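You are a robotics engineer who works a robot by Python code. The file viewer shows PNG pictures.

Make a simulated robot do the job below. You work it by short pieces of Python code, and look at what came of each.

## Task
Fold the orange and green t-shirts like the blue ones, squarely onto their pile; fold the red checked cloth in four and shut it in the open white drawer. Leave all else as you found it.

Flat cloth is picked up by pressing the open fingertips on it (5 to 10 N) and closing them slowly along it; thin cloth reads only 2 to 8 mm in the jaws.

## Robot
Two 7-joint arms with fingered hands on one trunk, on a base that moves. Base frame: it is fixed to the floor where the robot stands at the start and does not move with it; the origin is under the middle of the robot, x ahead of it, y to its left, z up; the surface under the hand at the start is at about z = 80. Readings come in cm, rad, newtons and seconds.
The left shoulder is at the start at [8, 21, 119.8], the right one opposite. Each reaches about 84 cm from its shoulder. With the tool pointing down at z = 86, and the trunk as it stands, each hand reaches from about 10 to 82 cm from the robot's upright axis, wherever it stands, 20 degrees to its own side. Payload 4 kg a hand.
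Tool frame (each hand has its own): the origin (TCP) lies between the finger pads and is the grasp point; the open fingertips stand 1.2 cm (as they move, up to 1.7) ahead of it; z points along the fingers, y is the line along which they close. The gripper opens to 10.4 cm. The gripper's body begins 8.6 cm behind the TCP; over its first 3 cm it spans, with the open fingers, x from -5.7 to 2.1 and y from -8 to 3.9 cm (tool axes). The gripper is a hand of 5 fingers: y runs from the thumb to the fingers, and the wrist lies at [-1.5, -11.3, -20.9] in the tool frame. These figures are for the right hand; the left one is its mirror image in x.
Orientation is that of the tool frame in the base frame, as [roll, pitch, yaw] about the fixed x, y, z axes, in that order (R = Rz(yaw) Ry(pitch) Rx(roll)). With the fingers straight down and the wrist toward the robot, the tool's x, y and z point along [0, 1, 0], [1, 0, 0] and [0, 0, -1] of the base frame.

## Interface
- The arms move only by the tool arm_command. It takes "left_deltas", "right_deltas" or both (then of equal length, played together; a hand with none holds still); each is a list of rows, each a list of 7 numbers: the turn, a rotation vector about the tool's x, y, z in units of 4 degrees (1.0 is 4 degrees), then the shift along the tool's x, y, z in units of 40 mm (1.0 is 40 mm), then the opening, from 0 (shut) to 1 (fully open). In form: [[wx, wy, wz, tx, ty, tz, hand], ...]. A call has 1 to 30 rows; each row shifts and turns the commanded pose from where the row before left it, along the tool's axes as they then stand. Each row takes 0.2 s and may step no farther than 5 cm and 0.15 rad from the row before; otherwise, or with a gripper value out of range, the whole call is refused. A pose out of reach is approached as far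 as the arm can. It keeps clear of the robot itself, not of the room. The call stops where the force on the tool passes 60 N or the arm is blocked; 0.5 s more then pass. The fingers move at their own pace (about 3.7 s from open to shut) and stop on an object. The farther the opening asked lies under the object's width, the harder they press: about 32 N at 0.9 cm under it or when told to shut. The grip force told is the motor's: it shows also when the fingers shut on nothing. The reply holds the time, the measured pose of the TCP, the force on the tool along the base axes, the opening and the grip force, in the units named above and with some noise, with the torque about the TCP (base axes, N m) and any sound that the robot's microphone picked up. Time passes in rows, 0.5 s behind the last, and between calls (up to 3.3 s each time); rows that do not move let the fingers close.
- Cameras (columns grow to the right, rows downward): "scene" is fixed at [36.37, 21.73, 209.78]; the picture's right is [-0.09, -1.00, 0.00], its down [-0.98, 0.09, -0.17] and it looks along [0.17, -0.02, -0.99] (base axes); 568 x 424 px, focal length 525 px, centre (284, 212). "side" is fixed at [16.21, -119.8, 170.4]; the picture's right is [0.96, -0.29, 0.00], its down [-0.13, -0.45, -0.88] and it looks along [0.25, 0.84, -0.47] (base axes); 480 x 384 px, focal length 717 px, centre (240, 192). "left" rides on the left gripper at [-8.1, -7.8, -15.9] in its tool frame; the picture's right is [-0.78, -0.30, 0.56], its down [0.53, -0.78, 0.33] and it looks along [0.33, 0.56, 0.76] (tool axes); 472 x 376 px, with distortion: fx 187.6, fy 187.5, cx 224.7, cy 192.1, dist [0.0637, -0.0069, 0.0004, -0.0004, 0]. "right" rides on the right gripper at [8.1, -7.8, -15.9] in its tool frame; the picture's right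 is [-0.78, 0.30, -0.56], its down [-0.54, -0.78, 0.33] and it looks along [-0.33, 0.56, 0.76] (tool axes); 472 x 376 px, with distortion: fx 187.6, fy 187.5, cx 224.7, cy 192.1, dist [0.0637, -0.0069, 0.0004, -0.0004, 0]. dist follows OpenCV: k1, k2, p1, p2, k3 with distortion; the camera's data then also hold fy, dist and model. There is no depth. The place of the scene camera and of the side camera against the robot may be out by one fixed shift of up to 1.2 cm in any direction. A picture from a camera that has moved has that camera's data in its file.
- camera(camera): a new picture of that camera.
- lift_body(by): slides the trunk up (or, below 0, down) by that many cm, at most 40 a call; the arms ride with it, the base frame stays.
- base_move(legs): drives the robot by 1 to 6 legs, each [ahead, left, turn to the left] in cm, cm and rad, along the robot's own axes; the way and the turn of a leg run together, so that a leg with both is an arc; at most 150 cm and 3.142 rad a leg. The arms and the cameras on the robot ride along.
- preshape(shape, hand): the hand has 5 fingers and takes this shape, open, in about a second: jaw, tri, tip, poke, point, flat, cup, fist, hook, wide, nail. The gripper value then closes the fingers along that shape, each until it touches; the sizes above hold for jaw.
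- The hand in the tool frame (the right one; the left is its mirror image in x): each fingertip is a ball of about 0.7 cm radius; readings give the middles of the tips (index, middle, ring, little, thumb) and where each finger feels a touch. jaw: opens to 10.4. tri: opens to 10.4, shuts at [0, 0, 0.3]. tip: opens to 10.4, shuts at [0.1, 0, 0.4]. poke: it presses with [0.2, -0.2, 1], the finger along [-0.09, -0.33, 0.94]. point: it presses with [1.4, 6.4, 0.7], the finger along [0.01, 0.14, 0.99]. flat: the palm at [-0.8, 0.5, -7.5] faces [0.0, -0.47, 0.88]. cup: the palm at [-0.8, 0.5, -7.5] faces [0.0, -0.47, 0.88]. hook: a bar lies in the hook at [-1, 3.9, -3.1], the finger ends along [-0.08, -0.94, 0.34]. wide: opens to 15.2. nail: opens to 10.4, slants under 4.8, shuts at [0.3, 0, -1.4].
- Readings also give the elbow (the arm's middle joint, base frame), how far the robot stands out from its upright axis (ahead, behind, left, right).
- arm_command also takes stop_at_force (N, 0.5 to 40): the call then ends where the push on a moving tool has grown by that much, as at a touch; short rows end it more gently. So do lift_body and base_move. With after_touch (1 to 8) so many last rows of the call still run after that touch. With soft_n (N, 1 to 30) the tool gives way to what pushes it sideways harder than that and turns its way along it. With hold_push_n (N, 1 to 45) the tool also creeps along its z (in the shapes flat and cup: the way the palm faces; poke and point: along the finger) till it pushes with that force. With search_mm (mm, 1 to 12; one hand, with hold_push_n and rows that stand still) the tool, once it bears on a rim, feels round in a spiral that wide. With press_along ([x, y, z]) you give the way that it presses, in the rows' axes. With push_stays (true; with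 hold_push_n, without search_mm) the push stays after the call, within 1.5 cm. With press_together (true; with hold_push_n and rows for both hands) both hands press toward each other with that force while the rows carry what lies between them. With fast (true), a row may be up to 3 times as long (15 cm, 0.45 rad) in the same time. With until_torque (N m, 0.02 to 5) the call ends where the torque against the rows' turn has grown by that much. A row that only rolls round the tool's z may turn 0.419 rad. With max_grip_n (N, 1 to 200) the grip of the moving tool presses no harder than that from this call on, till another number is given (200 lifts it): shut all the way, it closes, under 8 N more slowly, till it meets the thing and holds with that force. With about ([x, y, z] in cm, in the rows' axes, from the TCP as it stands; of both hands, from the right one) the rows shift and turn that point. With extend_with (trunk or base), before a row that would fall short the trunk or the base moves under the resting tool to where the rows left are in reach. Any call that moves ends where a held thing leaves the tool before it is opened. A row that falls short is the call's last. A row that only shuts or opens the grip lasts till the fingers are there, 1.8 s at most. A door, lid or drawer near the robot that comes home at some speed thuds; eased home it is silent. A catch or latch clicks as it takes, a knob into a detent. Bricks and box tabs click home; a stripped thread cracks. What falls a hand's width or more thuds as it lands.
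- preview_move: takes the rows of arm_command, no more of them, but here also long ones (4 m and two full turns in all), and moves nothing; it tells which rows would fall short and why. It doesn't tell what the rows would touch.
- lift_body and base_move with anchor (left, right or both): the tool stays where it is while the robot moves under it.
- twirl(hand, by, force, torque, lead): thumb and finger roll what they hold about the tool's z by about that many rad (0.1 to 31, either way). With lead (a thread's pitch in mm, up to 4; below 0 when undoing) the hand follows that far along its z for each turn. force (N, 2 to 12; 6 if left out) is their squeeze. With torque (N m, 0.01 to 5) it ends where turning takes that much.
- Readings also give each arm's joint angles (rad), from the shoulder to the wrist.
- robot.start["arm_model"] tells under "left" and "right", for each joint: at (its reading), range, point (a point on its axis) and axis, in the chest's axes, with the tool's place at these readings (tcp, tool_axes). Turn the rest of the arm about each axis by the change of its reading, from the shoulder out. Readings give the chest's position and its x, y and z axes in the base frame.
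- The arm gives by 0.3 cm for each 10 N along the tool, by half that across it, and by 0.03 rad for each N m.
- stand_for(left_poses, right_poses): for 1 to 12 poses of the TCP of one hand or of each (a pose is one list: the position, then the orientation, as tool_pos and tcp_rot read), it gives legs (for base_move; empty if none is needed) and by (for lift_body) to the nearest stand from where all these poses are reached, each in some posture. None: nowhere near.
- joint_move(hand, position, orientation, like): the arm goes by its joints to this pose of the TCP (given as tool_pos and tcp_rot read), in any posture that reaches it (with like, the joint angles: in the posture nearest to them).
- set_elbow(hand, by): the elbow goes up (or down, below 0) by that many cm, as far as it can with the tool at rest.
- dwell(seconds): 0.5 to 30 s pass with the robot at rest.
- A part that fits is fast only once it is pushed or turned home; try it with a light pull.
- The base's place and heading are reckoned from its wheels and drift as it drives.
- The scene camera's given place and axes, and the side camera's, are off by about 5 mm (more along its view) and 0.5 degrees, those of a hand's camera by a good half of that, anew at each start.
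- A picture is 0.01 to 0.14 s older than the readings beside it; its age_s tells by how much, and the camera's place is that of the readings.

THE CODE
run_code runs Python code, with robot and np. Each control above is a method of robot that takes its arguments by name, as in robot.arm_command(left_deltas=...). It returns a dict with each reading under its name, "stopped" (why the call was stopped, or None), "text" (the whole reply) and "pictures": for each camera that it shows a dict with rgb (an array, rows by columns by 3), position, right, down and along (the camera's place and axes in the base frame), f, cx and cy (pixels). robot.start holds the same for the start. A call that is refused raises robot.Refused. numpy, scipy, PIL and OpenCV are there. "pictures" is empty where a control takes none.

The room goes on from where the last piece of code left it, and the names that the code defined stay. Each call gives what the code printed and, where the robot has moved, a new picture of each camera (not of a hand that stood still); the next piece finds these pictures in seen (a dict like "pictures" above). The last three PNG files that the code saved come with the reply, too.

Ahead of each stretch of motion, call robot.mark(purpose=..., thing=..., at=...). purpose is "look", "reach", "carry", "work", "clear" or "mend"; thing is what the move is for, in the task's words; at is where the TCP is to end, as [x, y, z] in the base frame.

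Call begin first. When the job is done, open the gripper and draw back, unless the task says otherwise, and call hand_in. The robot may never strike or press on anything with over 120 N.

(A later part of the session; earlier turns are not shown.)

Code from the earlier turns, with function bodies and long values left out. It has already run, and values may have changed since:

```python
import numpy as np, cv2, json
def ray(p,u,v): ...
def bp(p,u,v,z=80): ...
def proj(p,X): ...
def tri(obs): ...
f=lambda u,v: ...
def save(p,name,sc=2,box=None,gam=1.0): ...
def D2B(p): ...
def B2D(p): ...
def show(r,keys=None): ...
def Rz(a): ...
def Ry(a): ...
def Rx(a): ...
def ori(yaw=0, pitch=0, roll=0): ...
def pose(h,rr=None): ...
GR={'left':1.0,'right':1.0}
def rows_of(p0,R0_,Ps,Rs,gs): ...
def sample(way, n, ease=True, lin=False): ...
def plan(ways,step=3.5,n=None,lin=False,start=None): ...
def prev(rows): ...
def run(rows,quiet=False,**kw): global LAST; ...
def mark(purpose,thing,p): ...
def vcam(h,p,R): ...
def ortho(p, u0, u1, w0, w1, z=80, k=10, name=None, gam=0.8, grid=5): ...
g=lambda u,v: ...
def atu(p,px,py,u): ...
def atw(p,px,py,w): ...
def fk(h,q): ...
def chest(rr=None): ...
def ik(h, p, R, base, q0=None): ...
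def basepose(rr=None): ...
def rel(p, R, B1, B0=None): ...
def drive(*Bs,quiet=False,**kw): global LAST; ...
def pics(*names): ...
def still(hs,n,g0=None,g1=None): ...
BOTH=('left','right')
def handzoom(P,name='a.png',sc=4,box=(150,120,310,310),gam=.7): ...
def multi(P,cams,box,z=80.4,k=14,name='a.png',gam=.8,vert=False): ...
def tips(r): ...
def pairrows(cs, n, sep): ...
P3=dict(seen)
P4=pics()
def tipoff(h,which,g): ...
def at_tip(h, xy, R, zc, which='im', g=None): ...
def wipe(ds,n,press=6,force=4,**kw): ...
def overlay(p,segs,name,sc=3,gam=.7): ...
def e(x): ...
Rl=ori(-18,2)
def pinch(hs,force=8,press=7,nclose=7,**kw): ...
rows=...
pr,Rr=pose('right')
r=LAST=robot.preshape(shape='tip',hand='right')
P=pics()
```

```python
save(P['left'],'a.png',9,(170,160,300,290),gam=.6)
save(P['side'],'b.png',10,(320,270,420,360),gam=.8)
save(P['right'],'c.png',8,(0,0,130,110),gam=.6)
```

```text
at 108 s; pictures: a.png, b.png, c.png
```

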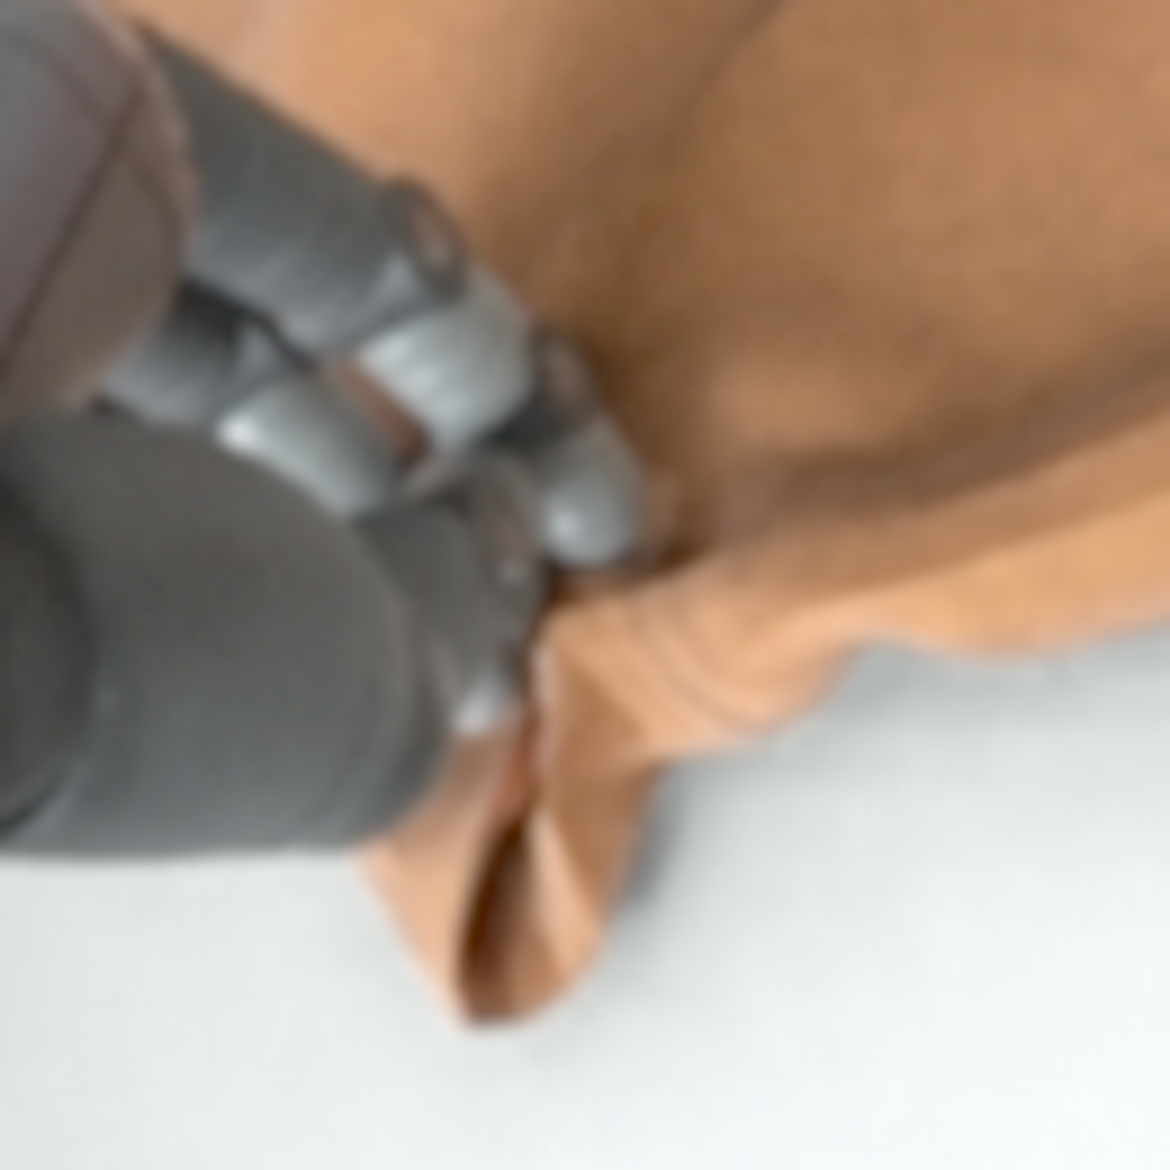

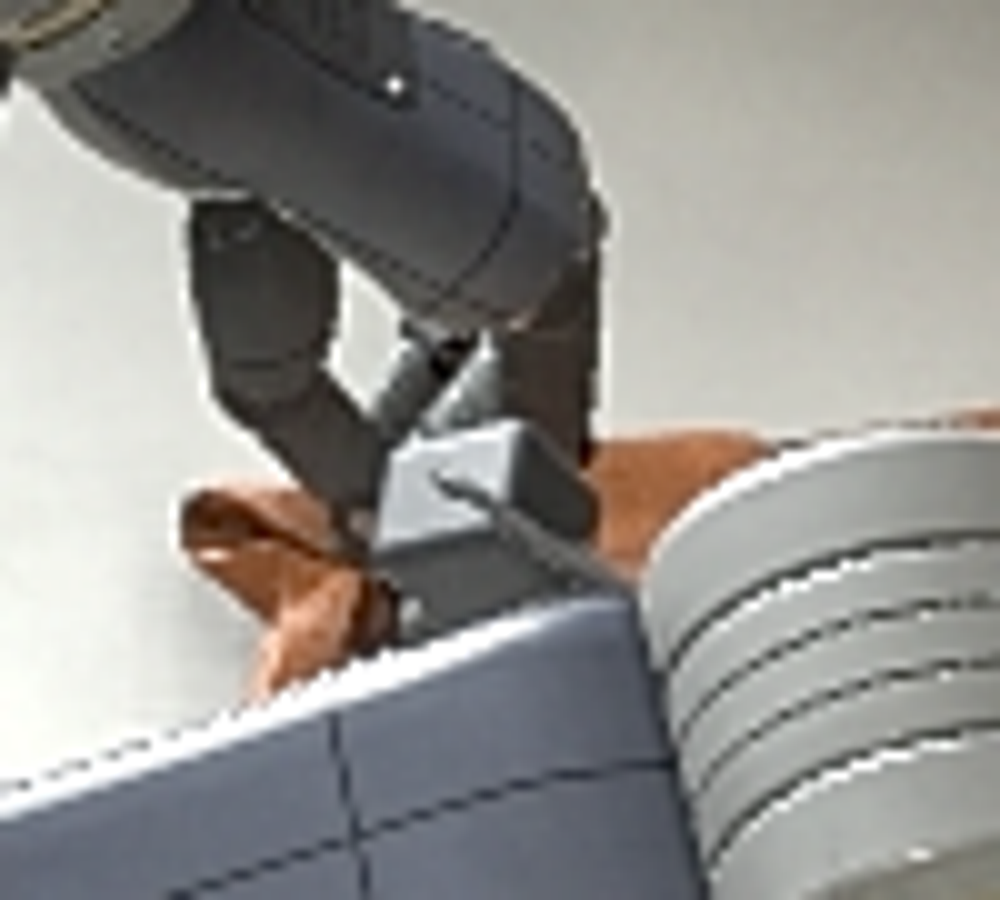

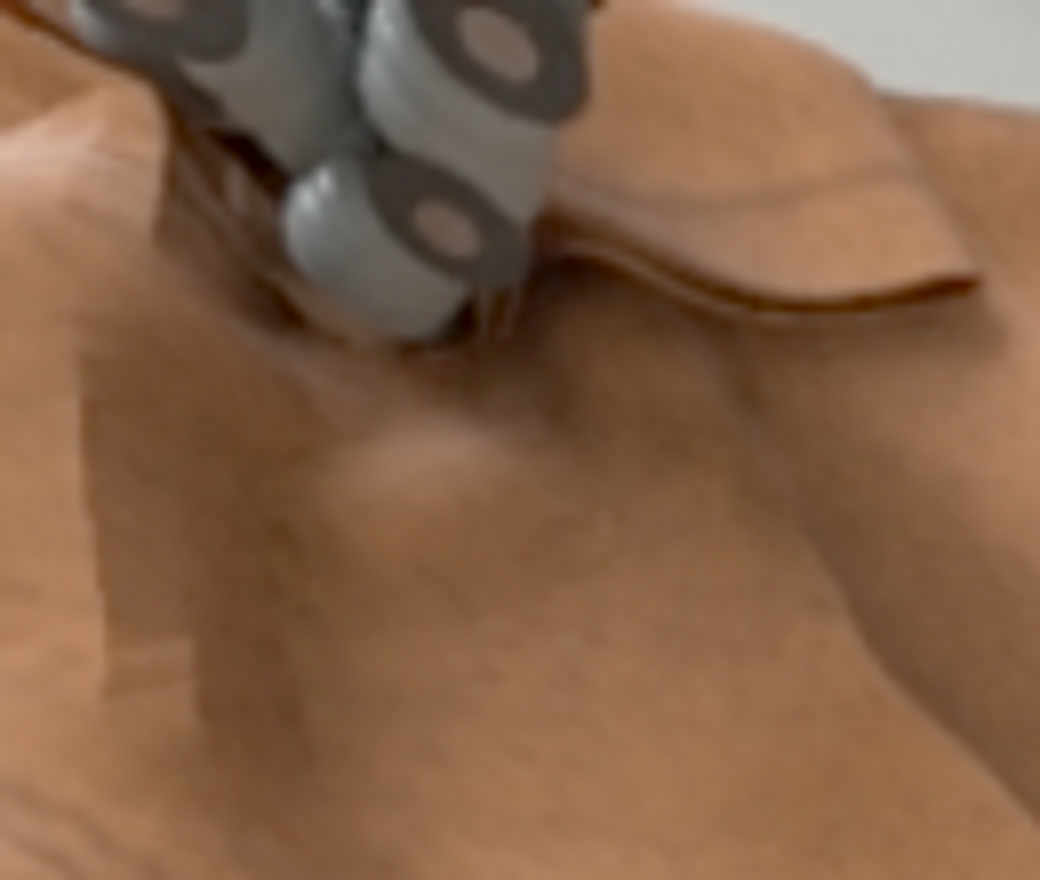

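```python
Rr=ori(18,2)
rows=plan({'right':[([73.9,-41.8,84.6],Rr,.42),([73.7,-41.5,82.6],Rr,.42)]},n=6)
rows['right']=[x[:6]+[.42] for x in rows['right']]
r=run(rows,max_grip_n=10);tips(r)
r=run(still(['right'],9),hold_push_n=7);tips(r)
A=pics('right')['right']
r=run(still(['right'],8,.42,0),hold_push_n=7);tips(r)
B=pics('right')['right'];handzoom({'left':A,'right':B})
```

```text
stopped None t 109.7 base [27.62, -25.31, -0.097] chest [27.69, -25.11, 119.79] out [49.0, 27.0, 30.0, 30.0]
left D [ 71.   -14.97  81.44] rot [3.094, 0.009, 1.164] F [-0.8, -1.4, 0.7] w 0.02 gf 32.0 elb [32.5 -3.7 90.3] q [0.717, -0.152, -0.984, 1.984, -0.065, -1.208, -0.089]
right D [ 73.71 -41.48  82.61] rot [3.107, -0.002, 1.787] F [-1.4, 1.3, 1.0] w 4.26 gf 0.0 elb [ 35.88 -42.96  89.8 ] q [-0.504, 0.003, 0.637, 1.963, 0.283, -1.344, -0.422]
['left_fingertips: [[-0.82, 1.0, 0.39], [1.13, -0.2, -0.18], [2.74, 0.13, -0.02], [4.22, 0.48, -1.19], [0.02, 1.28, -0.61]]', 'right_fingertips: [[0.05, 2.91, 0.38], [-0.87, -0.34, -4.7], [-2.45, -0.7, -5.49], [-3.67, -0.8, -6.1], [0.0, -2.85, 0.28]]']
stopped None t 112.0 base [27.62, -25.31, -0.097] chest [27.66, -25.08, 119.79] out [49.0, 27.0, 30.0, 30.0]
left D [ 70.99 -14.96  81.44] rot [3.094, 0.009, 1.164] F [-0.8, -1.4, 0.7] w 0.02 gf 31.8 elb [32.5 -3.7 90.3] q [0.717, -0.152, -0.984, 1.984, -0.065, -1.206, -0.089]
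right D [ 73.71 -41.51  81.39] rot [3.109, -0.002, 1.786] F [-1.1, 1.3, 4.8] w 4.35 gf 0.0 elb [ 35.31 -43.31  89.8 ] q [-0.506, -0.019, 0.63, 1.936, 0.291, -1.297, -0.421]
['left_fingertips: [[-0.82, 1.0, 0.39], [1.13, -0.2, -0.18], [2.74, 0.13, -0.02], [4.22, 0.48, -1.19], [0.02, 1.28, -0.61]]', 'right_fingertips: [[0.05, 2.91, 0.38], [-0.87, -0.34, -4.7], [-2.45, -0.7, -5.49], [-3.67, -0.8, -6.1], [0.0, -2.85, 0.28]]']
stopped None t 116.1 base [27.62, -25.31, -0.097] chest [27.61, -25.08, 119.79] out [48.0, 27.0, 30.0, 30.0]
left D [ 70.97 -14.96  81.44] rot [3.094, 0.009, 1.164] F [-0.9, -1.1, 0.5] w 0.03 gf 32.4 elb [32.5 -3.7 90.3] q [0.717, -0.15, -0.986, 1.984, -0.063, -1.208, -0.087]
right D [ 73.73 -41.41  81.14] rot [3.105, -0.002, 1.785] F [-1.5, 0.3, 6.4] w 1.32 gf 10.1 elb [ 35.12 -43.43  89.8 ] q [-0.506, -0.024, 0.625, 1.929, 0.293, -1.283, -0.419]
['left_fingertips: [[-0.82, 1.0, 0.39], [1.13, -0.2, -0.18], [2.74, 0.13, -0.02], [4.22, 0.48, -1.19], [0.02, 1.28, -0.61]]', 'right_fingertips: [[0.12, 0.77, 0.13], [-0.78, -0.22, -5.82], [-2.43, -0.49, -6.6], [-3.64, -0.43, -6.96], [0.11, -0.77, 0.13]]']
at 116 s; pictures: scene, right, side, a.png
```

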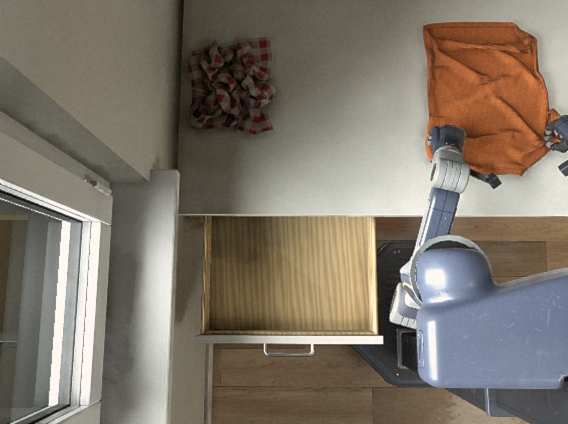

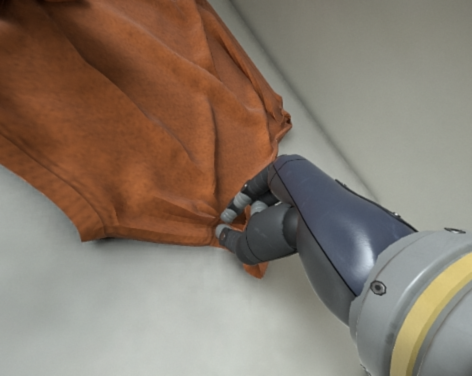

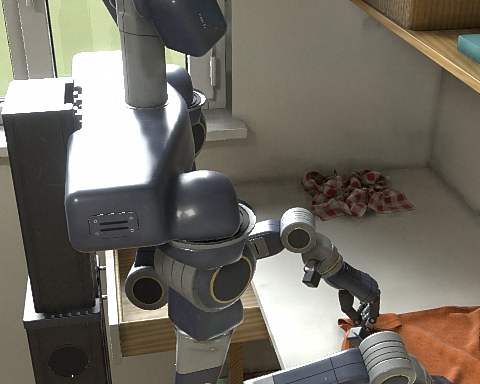

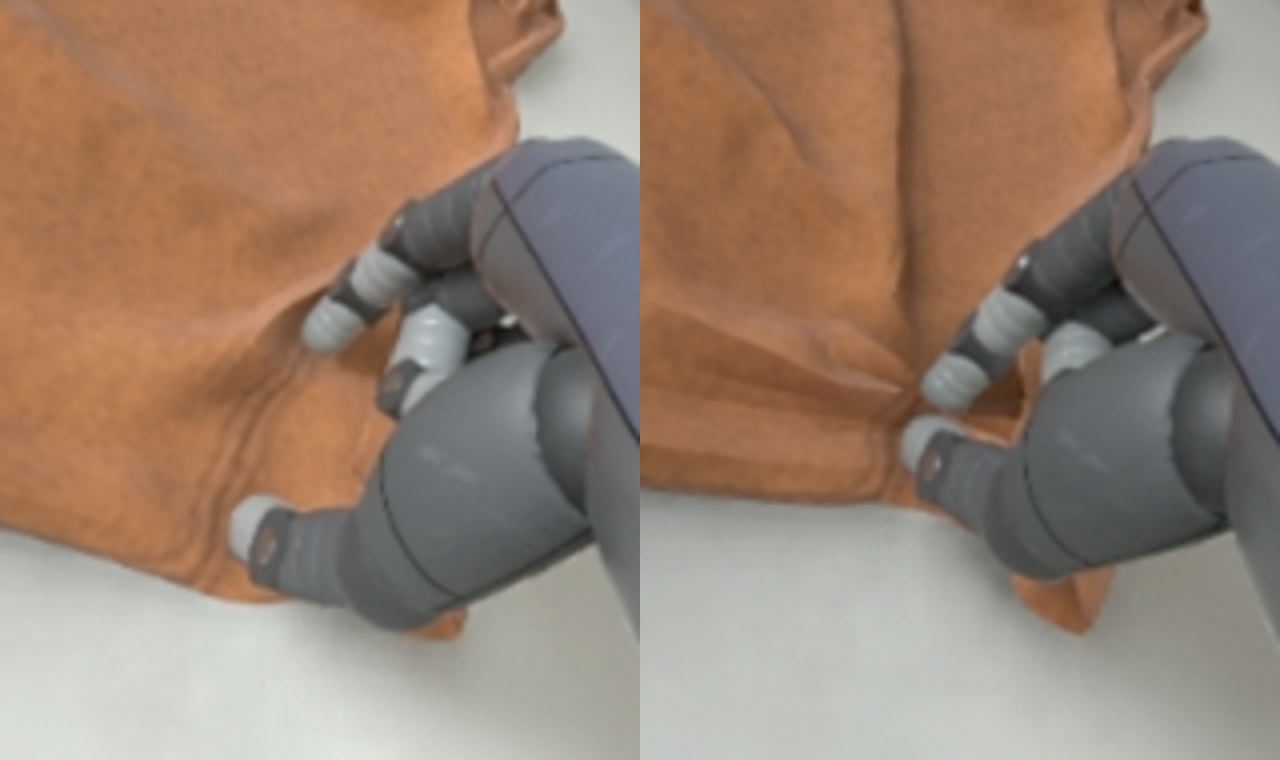

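```python
mark('mend','orange t-shirt',[70.5,-16.5,82])
pl,Rl=pose('left')
rows=plan({'left':[(pl+[0,0,1],Rl,.25),(pl+[0,-1,4.8],ori(-15,0),.3)]},n=5);rows['left']=[x[:6]+[.25] for x in rows['left']]
r=run(rows,quiet=True)
r=LAST=robot.preshape(shape='tip',hand='left');GR['left']=1;show(r);tips(r)
P=pics();multi(P,['left','right'],(60,86,-34,-6),z=80.7,k=24,name='a.png')
```

```text
stopped None t 119.1 base [27.62, -25.31, -0.097] chest [27.65, -25.07, 119.79] out [48.0, 27.0, 31.0, 30.0]
left D [ 71.05 -15.94  86.14] rot [3.138, 0.0, 1.215] F [-1.6, -1.1, -0.3] w 9.43 gf 0.0 elb [39.68  2.11 90.  ] q [0.6, 0.145, -1.1, 2.047, -0.037, -1.484, 0.267]
right D [ 73.74 -41.41  81.14] rot [3.105, -0.002, 1.785] F [-1.4, 0.2, 6.4] w 1.31 gf 10.0 elb [ 35.12 -43.43  89.8 ] q [-0.506, -0.026, 0.625, 1.929, 0.293, -1.281, -0.419]
['left_fingertips: [[0.04, 5.49, 0.33], [0.86, -0.21, -4.29], [2.47, -0.78, -5.14], [3.71, -0.86, -5.74], [0.0, -5.93, 0.21]]', 'right_fingertips: [[0.12, 0.77, 0.13], [-0.78, -0.22, -5.82], [-2.48, -0.45, -6.53], [-3.64, -0.43, -6.96], [0.11, -0.77, 0.13]]']
at 120 s; pictures: scene, left, side, a.png
```

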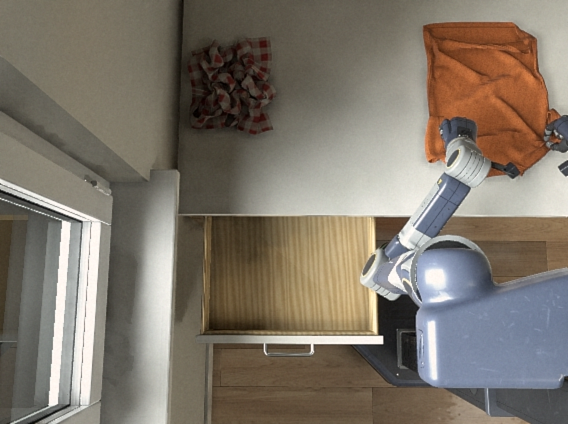

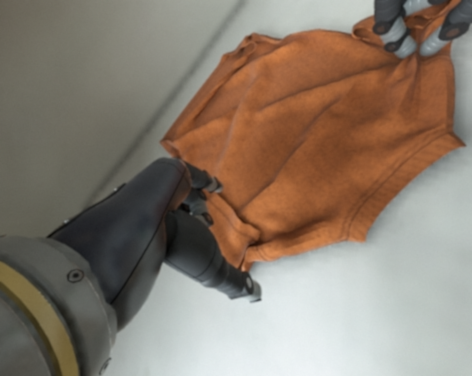

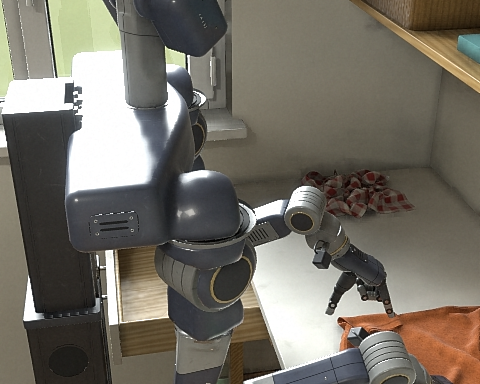

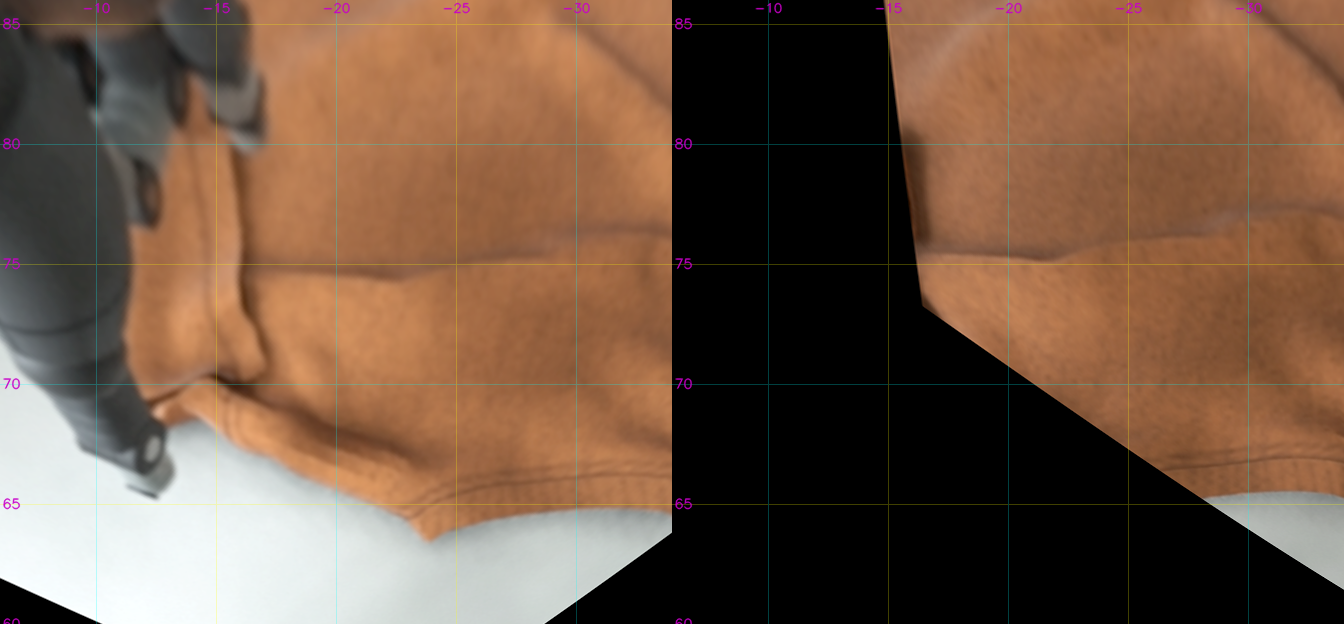

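```python
Rl=ori(-15,2)
rows=plan({'left':[([70.6,-17.2,84.6],Rl,.42),([70.6,-17.5,82.3],Rl,.42)]},n=6)
rows['left']=[x[:6]+[.42] for x in rows['left']]
r=run(rows,max_grip_n=10,quiet=True)
r=pinch(['left'],force=7,press=8,nclose=8)
A=pics('left','right');handzoom(A,'a.png')
pl,Rl=pose('left');pr,Rr=pose('right')
mark('work','orange t-shirt',pr+[2,0,8])
r=run(plan({'left':[(pl+[3,0,8],ori(-12,10))],'right':[(pr+[1,0,8],ori(14,10))]},step=1.5));tips(r)
B=pics('left','right');handzoom(B,'b.png')
```

```text
stopped None t 128.1 base [27.62, -25.31, -0.097] chest [27.56, -25.07, 119.79] out [48.0, 27.0, 30.0, 30.0]
left D [ 70.64 -17.46  81.1 ] rot [3.103, 0.0, 1.213] F [-0.5, -0.6, 6.7] w 1.4 gf 10.1 elb [33.66 -2.18 90.  ] q [0.628, -0.098, -1.059, 1.948, -0.183, -1.22, 0.14]
right D [ 73.72 -41.38  81.22] rot [3.103, -0.002, 1.785] F [-1.2, 0.9, 7.2] w 0.7 gf 10.1 elb [ 35.12 -43.43  89.8 ] q [-0.506, -0.024, 0.625, 1.929, 0.293, -1.281, -0.419]
['left_fingertips: [[-0.12, 0.91, 0.21], [0.74, -0.14, -5.88], [2.46, -0.53, -6.48], [3.65, -0.59, -7.01], [-0.04, -0.83, 0.05]]', 'right_fingertips: [[0.01, 0.84, 0.26], [-0.78, -0.22, -5.82], [-2.48, -0.45, -6.53], [-3.64, -0.43, -6.96], [-0.03, -0.73, 0.2]]']
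stopped None t 130.0 base [27.62, -25.31, -0.097] chest [27.73, -25.09, 119.78] out [48.0, 27.0, 31.0, 30.0]
left D [ 73.69 -17.51  88.82] rot [2.974, -0.003, 1.259] F [-1.2, 0.6, -0.6] w 1.35 gf 10.4 elb [40.38  2.18 90.  ] q [0.529, 0.162, -1.098, 2.061, -0.154, -1.375, 0.375]
right D [ 74.76 -41.42  88.83] rot [2.971, 0.004, 1.724] F [-0.2, 0.0, -0.7] w 0.7 gf 10.1 elb [ 36.75 -42.57  89.8 ] q [-0.48, 0.035, 0.625, 2.11, 0.274, -1.37, -0.351]
['left_fingertips: [[-0.12, 0.91, 0.21], [0.74, -0.14, -5.88], [2.53, -0.43, -6.56], [3.65, -0.59, -7.01], [-0.04, -0.83, 0.05]]', 'right_fingertips: [[0.01, 0.84, 0.26], [-0.78, -0.22, -5.82], [-2.48, -0.45, -6.53], [-3.64, -0.43, -6.96], [-0.03, -0.73, 0.2]]']
at 130 s; pictures: scene, right, left, side, a.png, b.png
```

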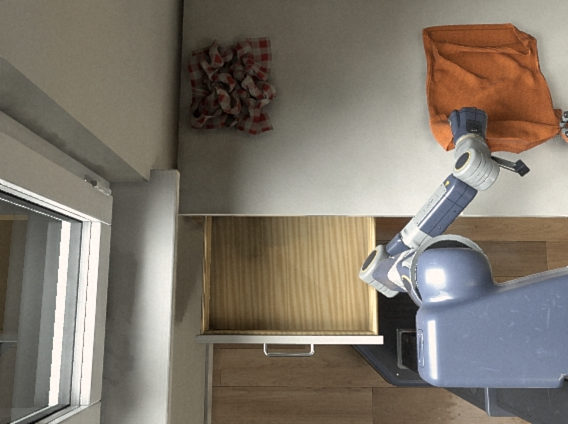

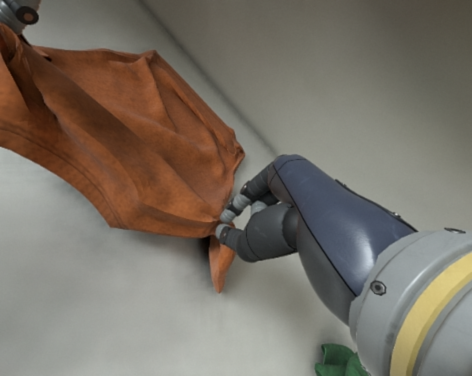

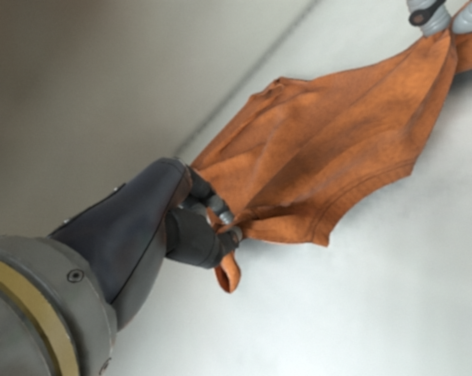

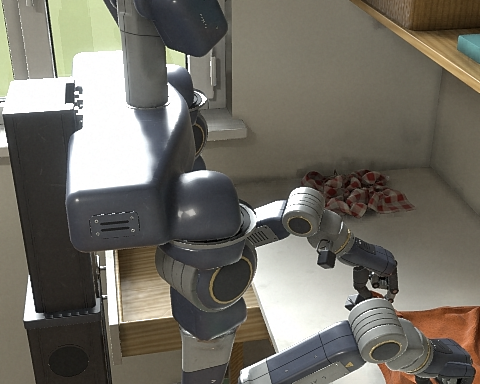

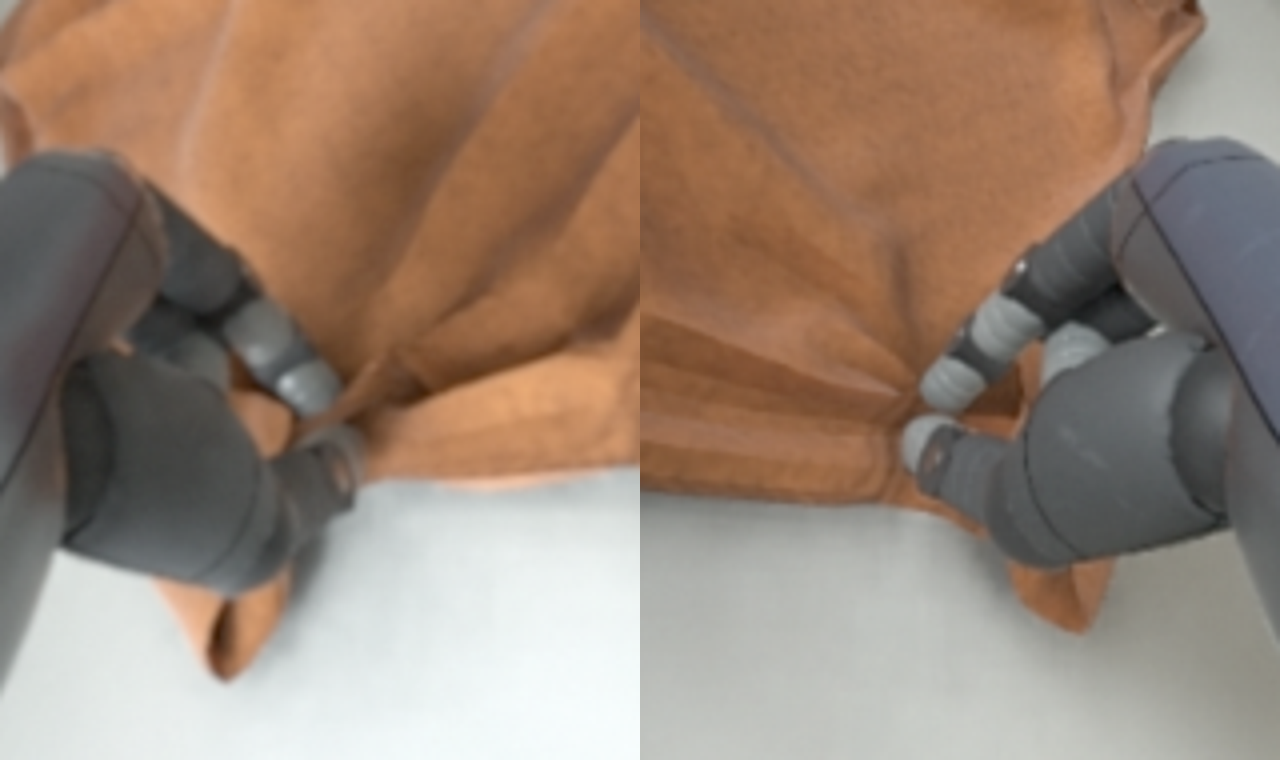

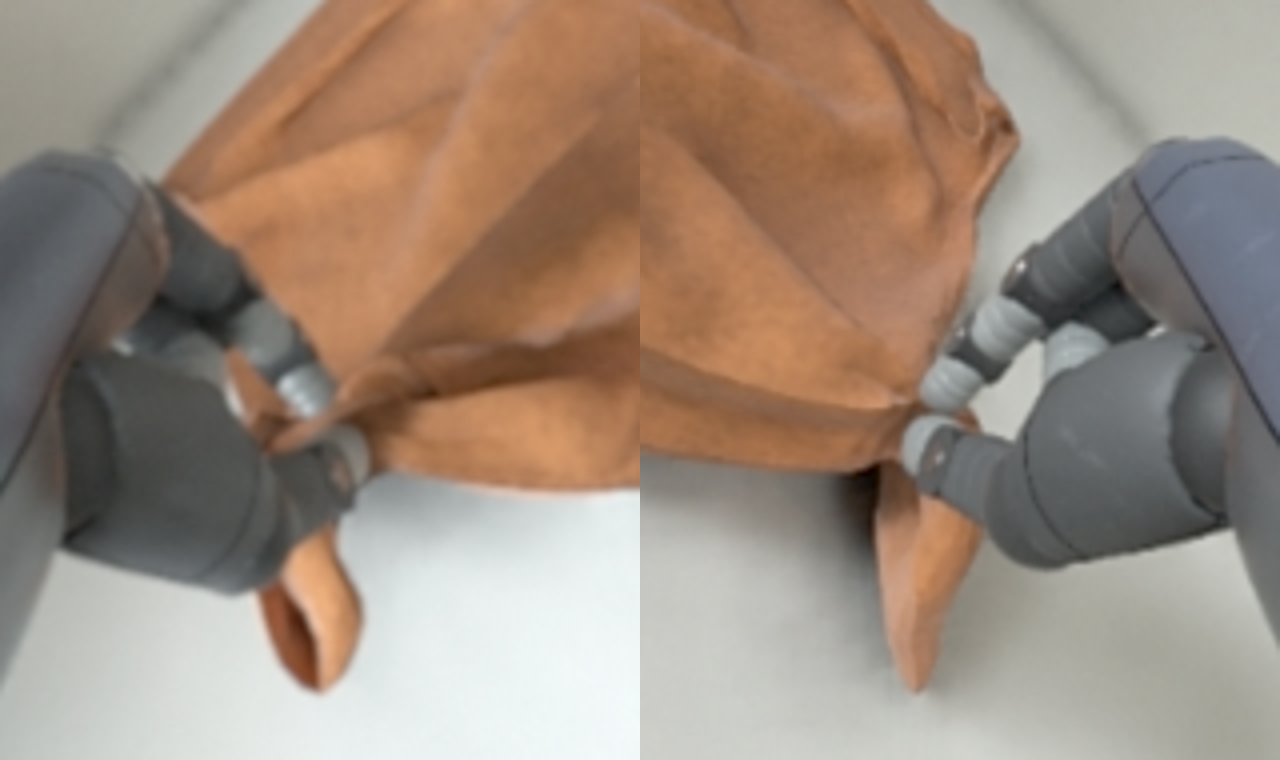

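```python
rows=pairrows([([78,-28,103],-90,ori(-10,32),ori(10,32)),([78,-25,124.5],-90,ori(-6,70),ori(6,70))],18,24.2)
prev(rows)
mark('work','orange t-shirt',[78,-37,124.5])
r=run(rows);tips(r)
P=pics();save(P['side'],'a.png',3,(200,60,480,384))
```

```text
every row is in reach
left fingertips at the last pose, as now bent (base frame): [[76.8, -20.4, 125.2], [71.0, -18.3, 126.3], [70.7, -16.5, 126.3], [70.5, -15.3, 126.3], [76.2, -20.3, 123.7]]
right fingertips at the last pose, as now bent (base frame): [[74.6, -44.4, 125.2], [68.4, -45.4, 126.4], [67.8, -47.1, 126.4], [67.3, -48.3, 126.5], [73.9, -44.5, 123.7]]
stopped None t 134.8 base [27.62, -25.31, -0.097] chest [27.78, -25.06, 119.82] out [50.0, 27.0, 36.0, 30.0]
left D [ 78.01 -12.77 124.42] rot [1.916, 0.002, 1.376] F [-2.5, 0.1, -1.6] w 1.24 gf 10.0 elb [53.37  7.05 95.5 ] q [0.405, 0.665, -0.922, 2.388, -0.442, -1.166, 0.627]
right D [ 77.99 -37.17 124.54] rot [1.916, -0.006, 1.578] F [-1.4, 2.1, -1.5] w 0.71 gf 9.7 elb [ 47.25 -35.84  92.3 ] q [-0.593, 0.471, 0.494, 2.438, 0.028, -0.984, -0.229]
['left_fingertips: [[-0.21, 1.02, 0.33], [0.74, -0.14, -5.88], [2.53, -0.43, -6.56], [3.65, -0.59, -7.01], [-0.07, -0.59, 0.13]]', 'right_fingertips: [[0.01, 0.84, 0.26], [-0.78, -0.22, -5.82], [-2.48, -0.45, -6.53], [-3.64, -0.43, -6.96], [0.01, -0.66, 0.19]]']
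at 135 s; pictures: scene, right, left, side, a.png
```

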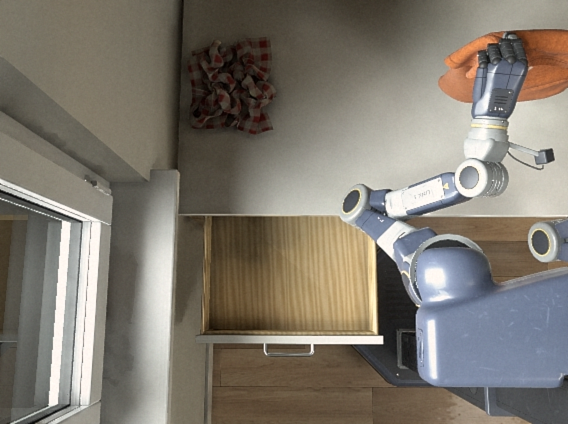

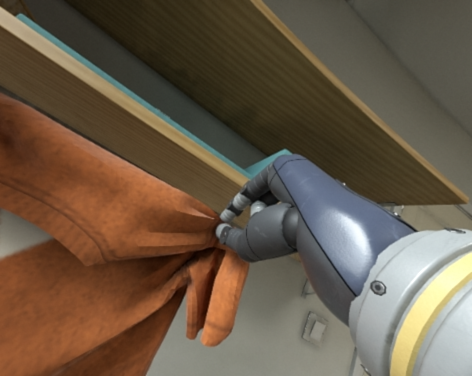

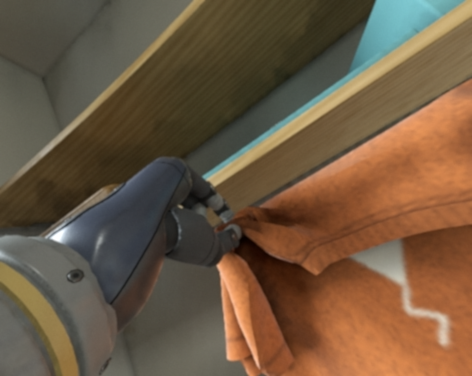

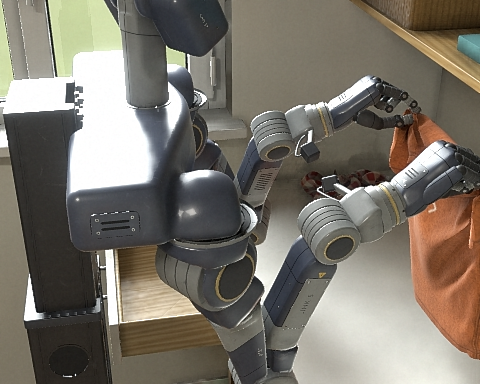

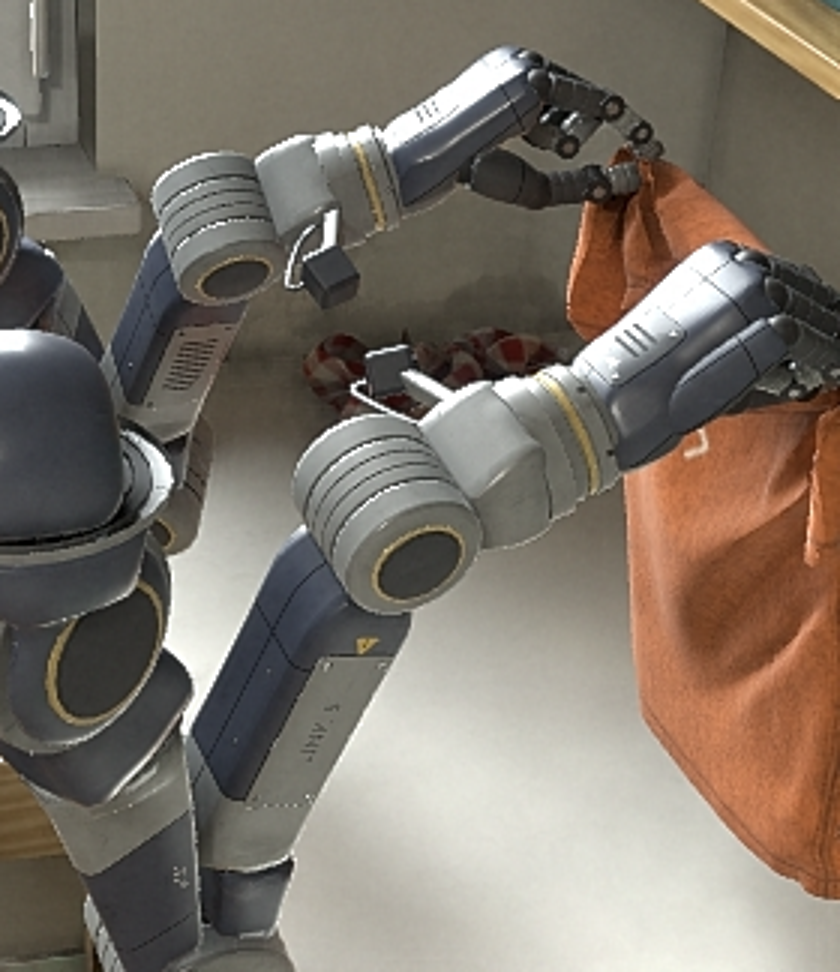

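```python
P9=P
for w in(-6,-9,-12): print(atw(P['side'],200+641/3,60+715/3,w))
for u in(74,77,80): print(atu(P['side'],200+641/3,60+715/3,u),atu(P['side'],200+830/3,60+897/3,u))
save(P['scene'],'a.png',8,(425,10,568,130))
save(P['left'],'b.png',5,(200,150,472,376),gam=.7)
save(P['right'],'c.png',4,(0,90,280,376),gam=.7)
```

```text
[86.32 -6.   80.47]
[84.74 -9.   82.89]
[ 83.16 -12.    85.3 ]
[ 74.   -29.44  99.34] [ 74.   -49.63 103.84]
[ 77.   -23.73  94.74] [ 77.   -45.23  99.53]
[ 80.   -18.02  90.15] [ 80.   -40.83  95.22]
at 135 s; pictures: a.png, b.png, c.png
```

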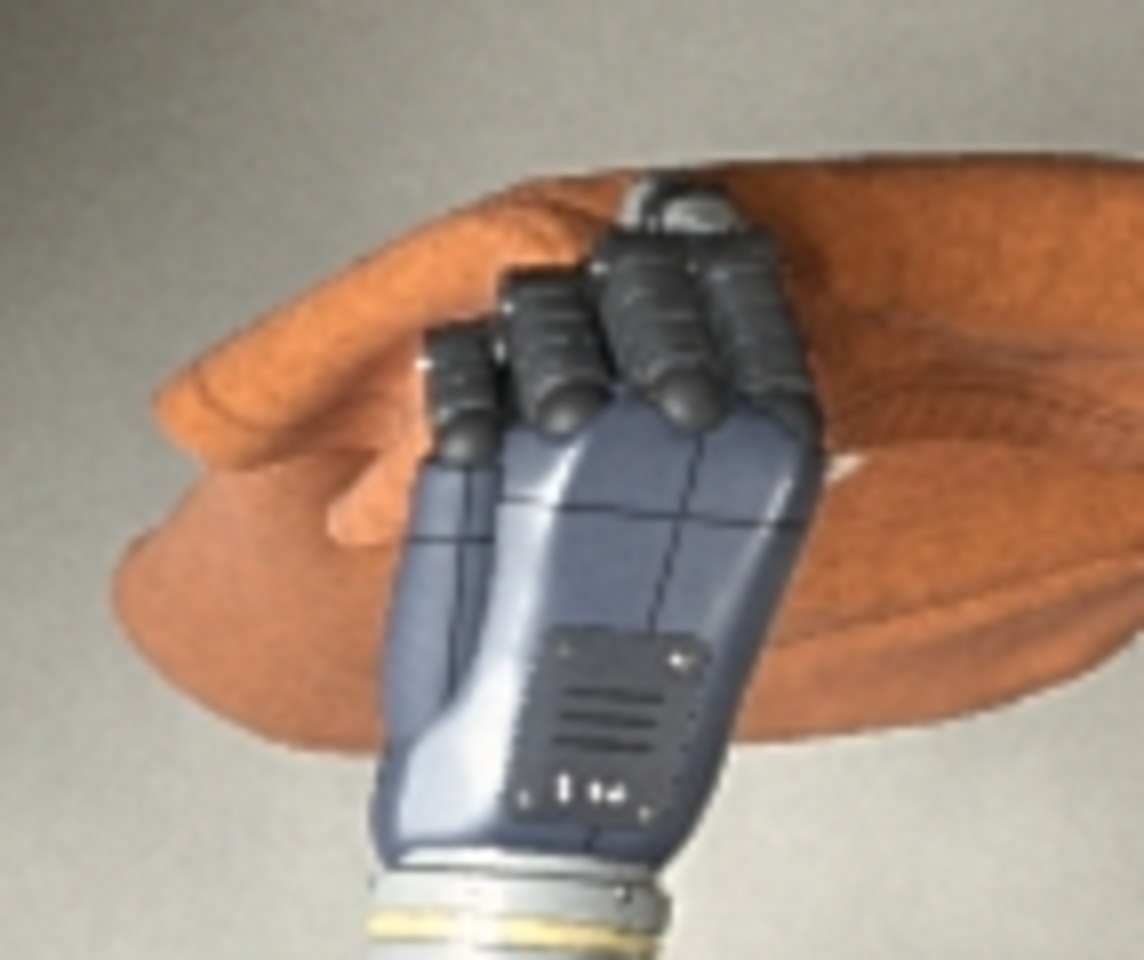

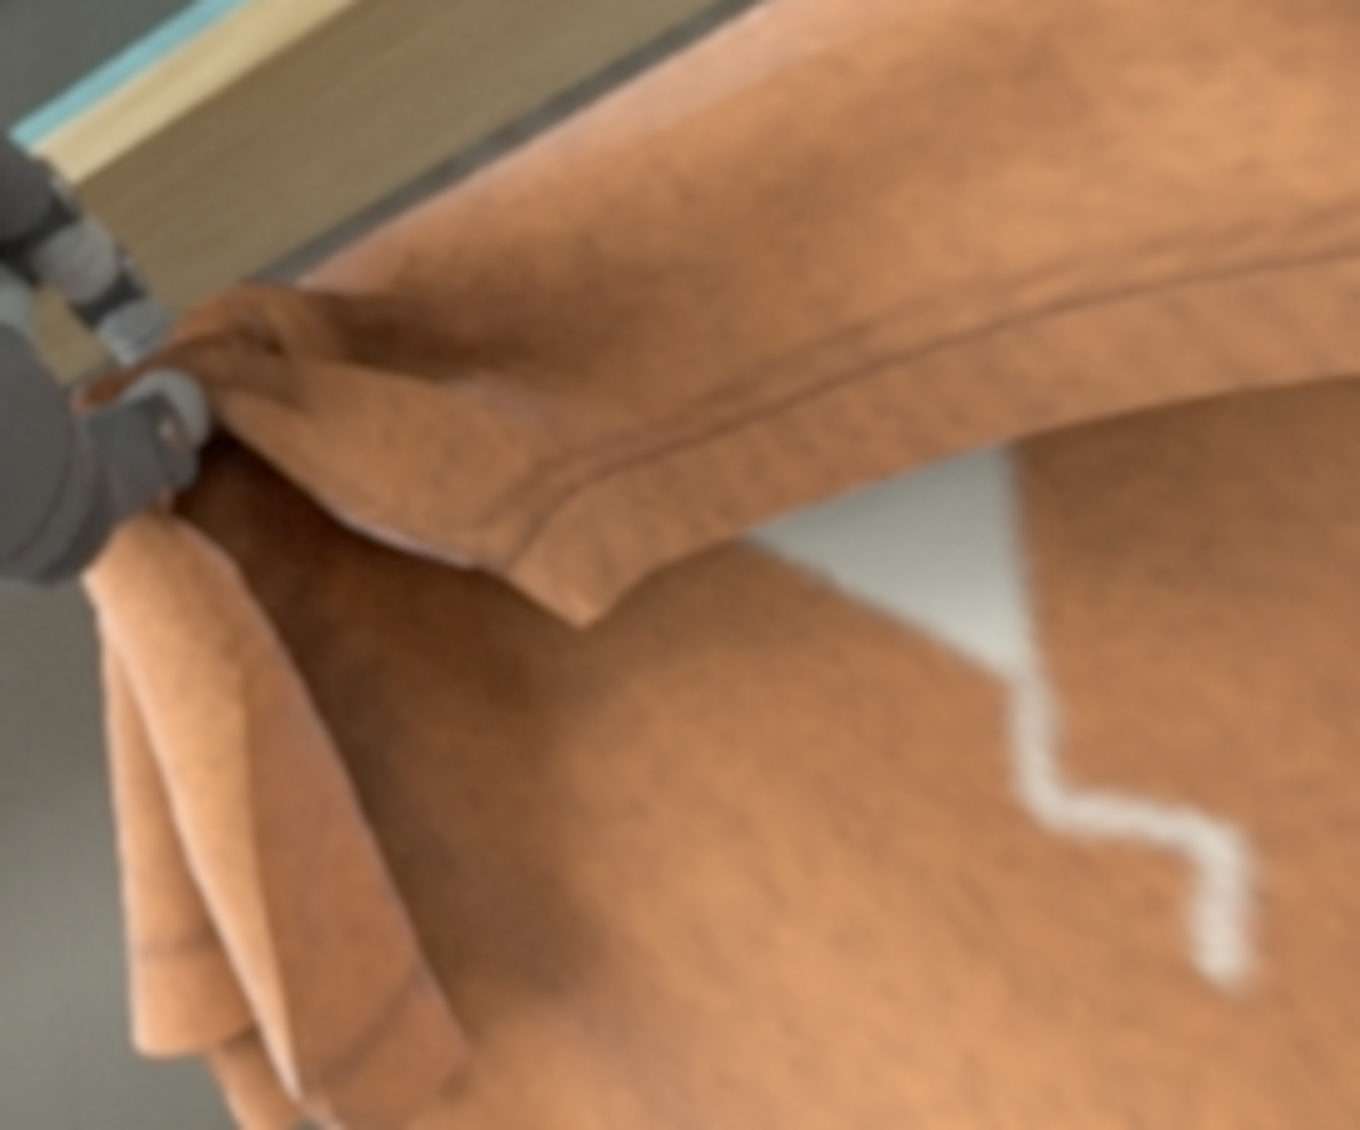

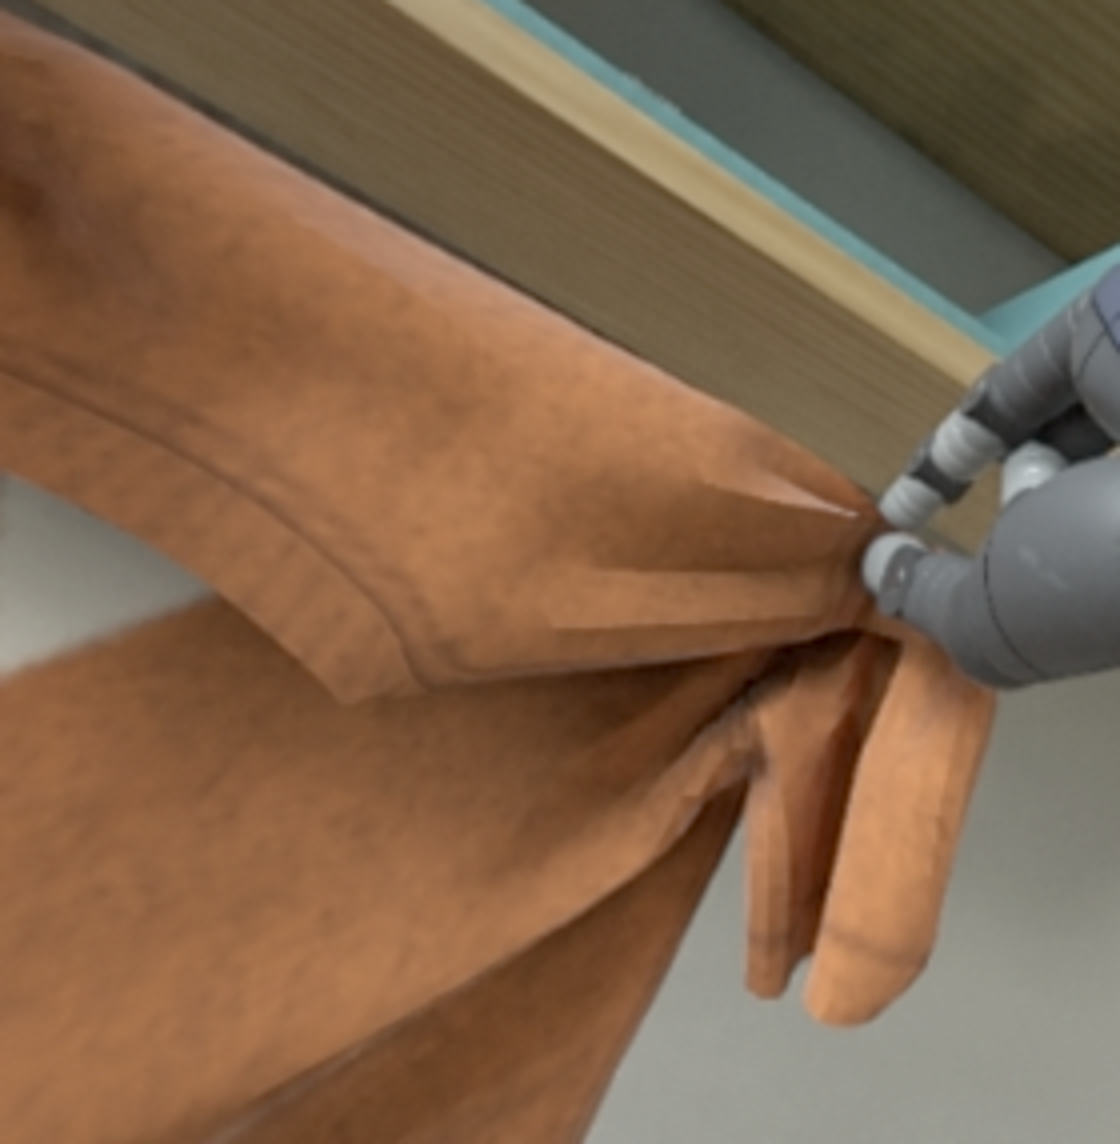

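```python
A=pairrows([([86,-25,122.5],-90,ori(-6,80),ori(6,80)),([99,-25,122],-90,ori(-6,82),ori(6,82))],12,24.2)
prev(A)
mark('work','orange t-shirt',[64,-37,88])
r=run(A)
if not r['stopped']:
    Bq=pairrows([([93,-25,117],-90,ori(-8,72),ori(8,72)),([81,-25,104.5],-90,ori(-14,42),ori(14,42)),([70,-25,93.5],-90,ori(-22,15),ori(22,15)),([64,-25,88],-90,ori(-25,5),ori(25,5))],26,24.2)
    prev(Bq);r=run(Bq);tips(r)
P=pics();ortho(P['scene'],50,112,-48,4,z=80.6,k=16,name='a.png');
```

```text
every row is in reach
left fingertips at the last pose, as now bent (base frame): [[97.6, -22.7, 122.9], [91.7, -20.4, 122.6], [91.4, -18.6, 122.5], [91.1, -17.4, 122.4], [97.2, -22.5, 121.4]]
right fingertips at the last pose, as now bent (base frame): [[95.3, -46.3, 122.7], [89.1, -47.3, 122.6], [88.5, -49.0, 122.5], [88.0, -50.2, 122.5], [95.0, -46.4, 121.3]]
stopped None t 138.8 base [27.62, -25.31, -0.097] chest [27.9, -25.07, 119.79] out [71.0, 27.0, 33.0, 28.0]
left D [ 98.95 -12.95 121.96] rot [1.716, 0.001, 1.37] F [-2.9, -0.7, -3.0] w 1.25 gf 10.3 elb [55.95  4.28 96.5 ] q [0.236, 0.737, -0.634, 1.555, -1.051, -0.377, 1.318]
right D [ 99.03 -37.07 121.95] rot [1.716, 0.004, 1.581] F [0.0, 1.7, 0.0] w 0.72 gf 10.3 elb [ 53.71 -40.34  94.5 ] q [-0.168, 0.634, 0.15, 1.581, 0.614, -0.171, -0.66]
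every row is in reach
left fingertips at the last pose, as now bent (base frame): [[63.4, -19.6, 87.7], [62.4, -17.9, 93.8], [63.0, -16.3, 94.3], [63.4, -15.1, 94.8], [62.0, -18.7, 87.8]]
right fingertips at the last pose, as now bent (base frame): [[60.9, -42.7, 87.7], [59.8, -44.1, 93.7], [60.1, -45.8, 94.3], [60.4, -47.0, 94.8], [59.6, -43.3, 87.6]]
stopped None t 145.3 base [27.62, -25.31, -0.097] chest [27.66, -25.04, 119.75] out [39.0, 27.0, 46.0, 30.0]
left D [ 64.12 -12.84  87.93] rot [3.056, 0.002, 1.037] F [-1.8, -1.2, -0.9] w 0.97 gf 10.2 elb [36.99 16.52 95.6 ] q [1.525, 0.597, -2.152, 2.342, 0.199, -1.276, 0.469]
right D [ 64.03 -37.15  87.9 ] rot [3.052, 0.0, 1.909] F [1.3, 0.8, 0.9] w 0.54 gf 10.2 elb [ 27.25 -47.21  91.9 ] q [-0.422, -0.319, 0.393, 2.363, 0.354, -1.358, -0.29]
['left_fingertips: [[-0.2, 0.99, 0.33], [0.74, -0.14, -5.88], [2.53, -0.43, -6.56], [3.65, -0.59, -7.01], [-0.09, -0.83, 0.22]]', 'right_fingertips: [[0.12, 0.68, 0.31], [-0.78, -0.22, -5.82], [-2.48, -0.45, -6.53], [-3.64, -0.43, -6.96], [0.03, -0.86, 0.16]]']
at 145 s; pictures: scene, right, left, side, a.png
```

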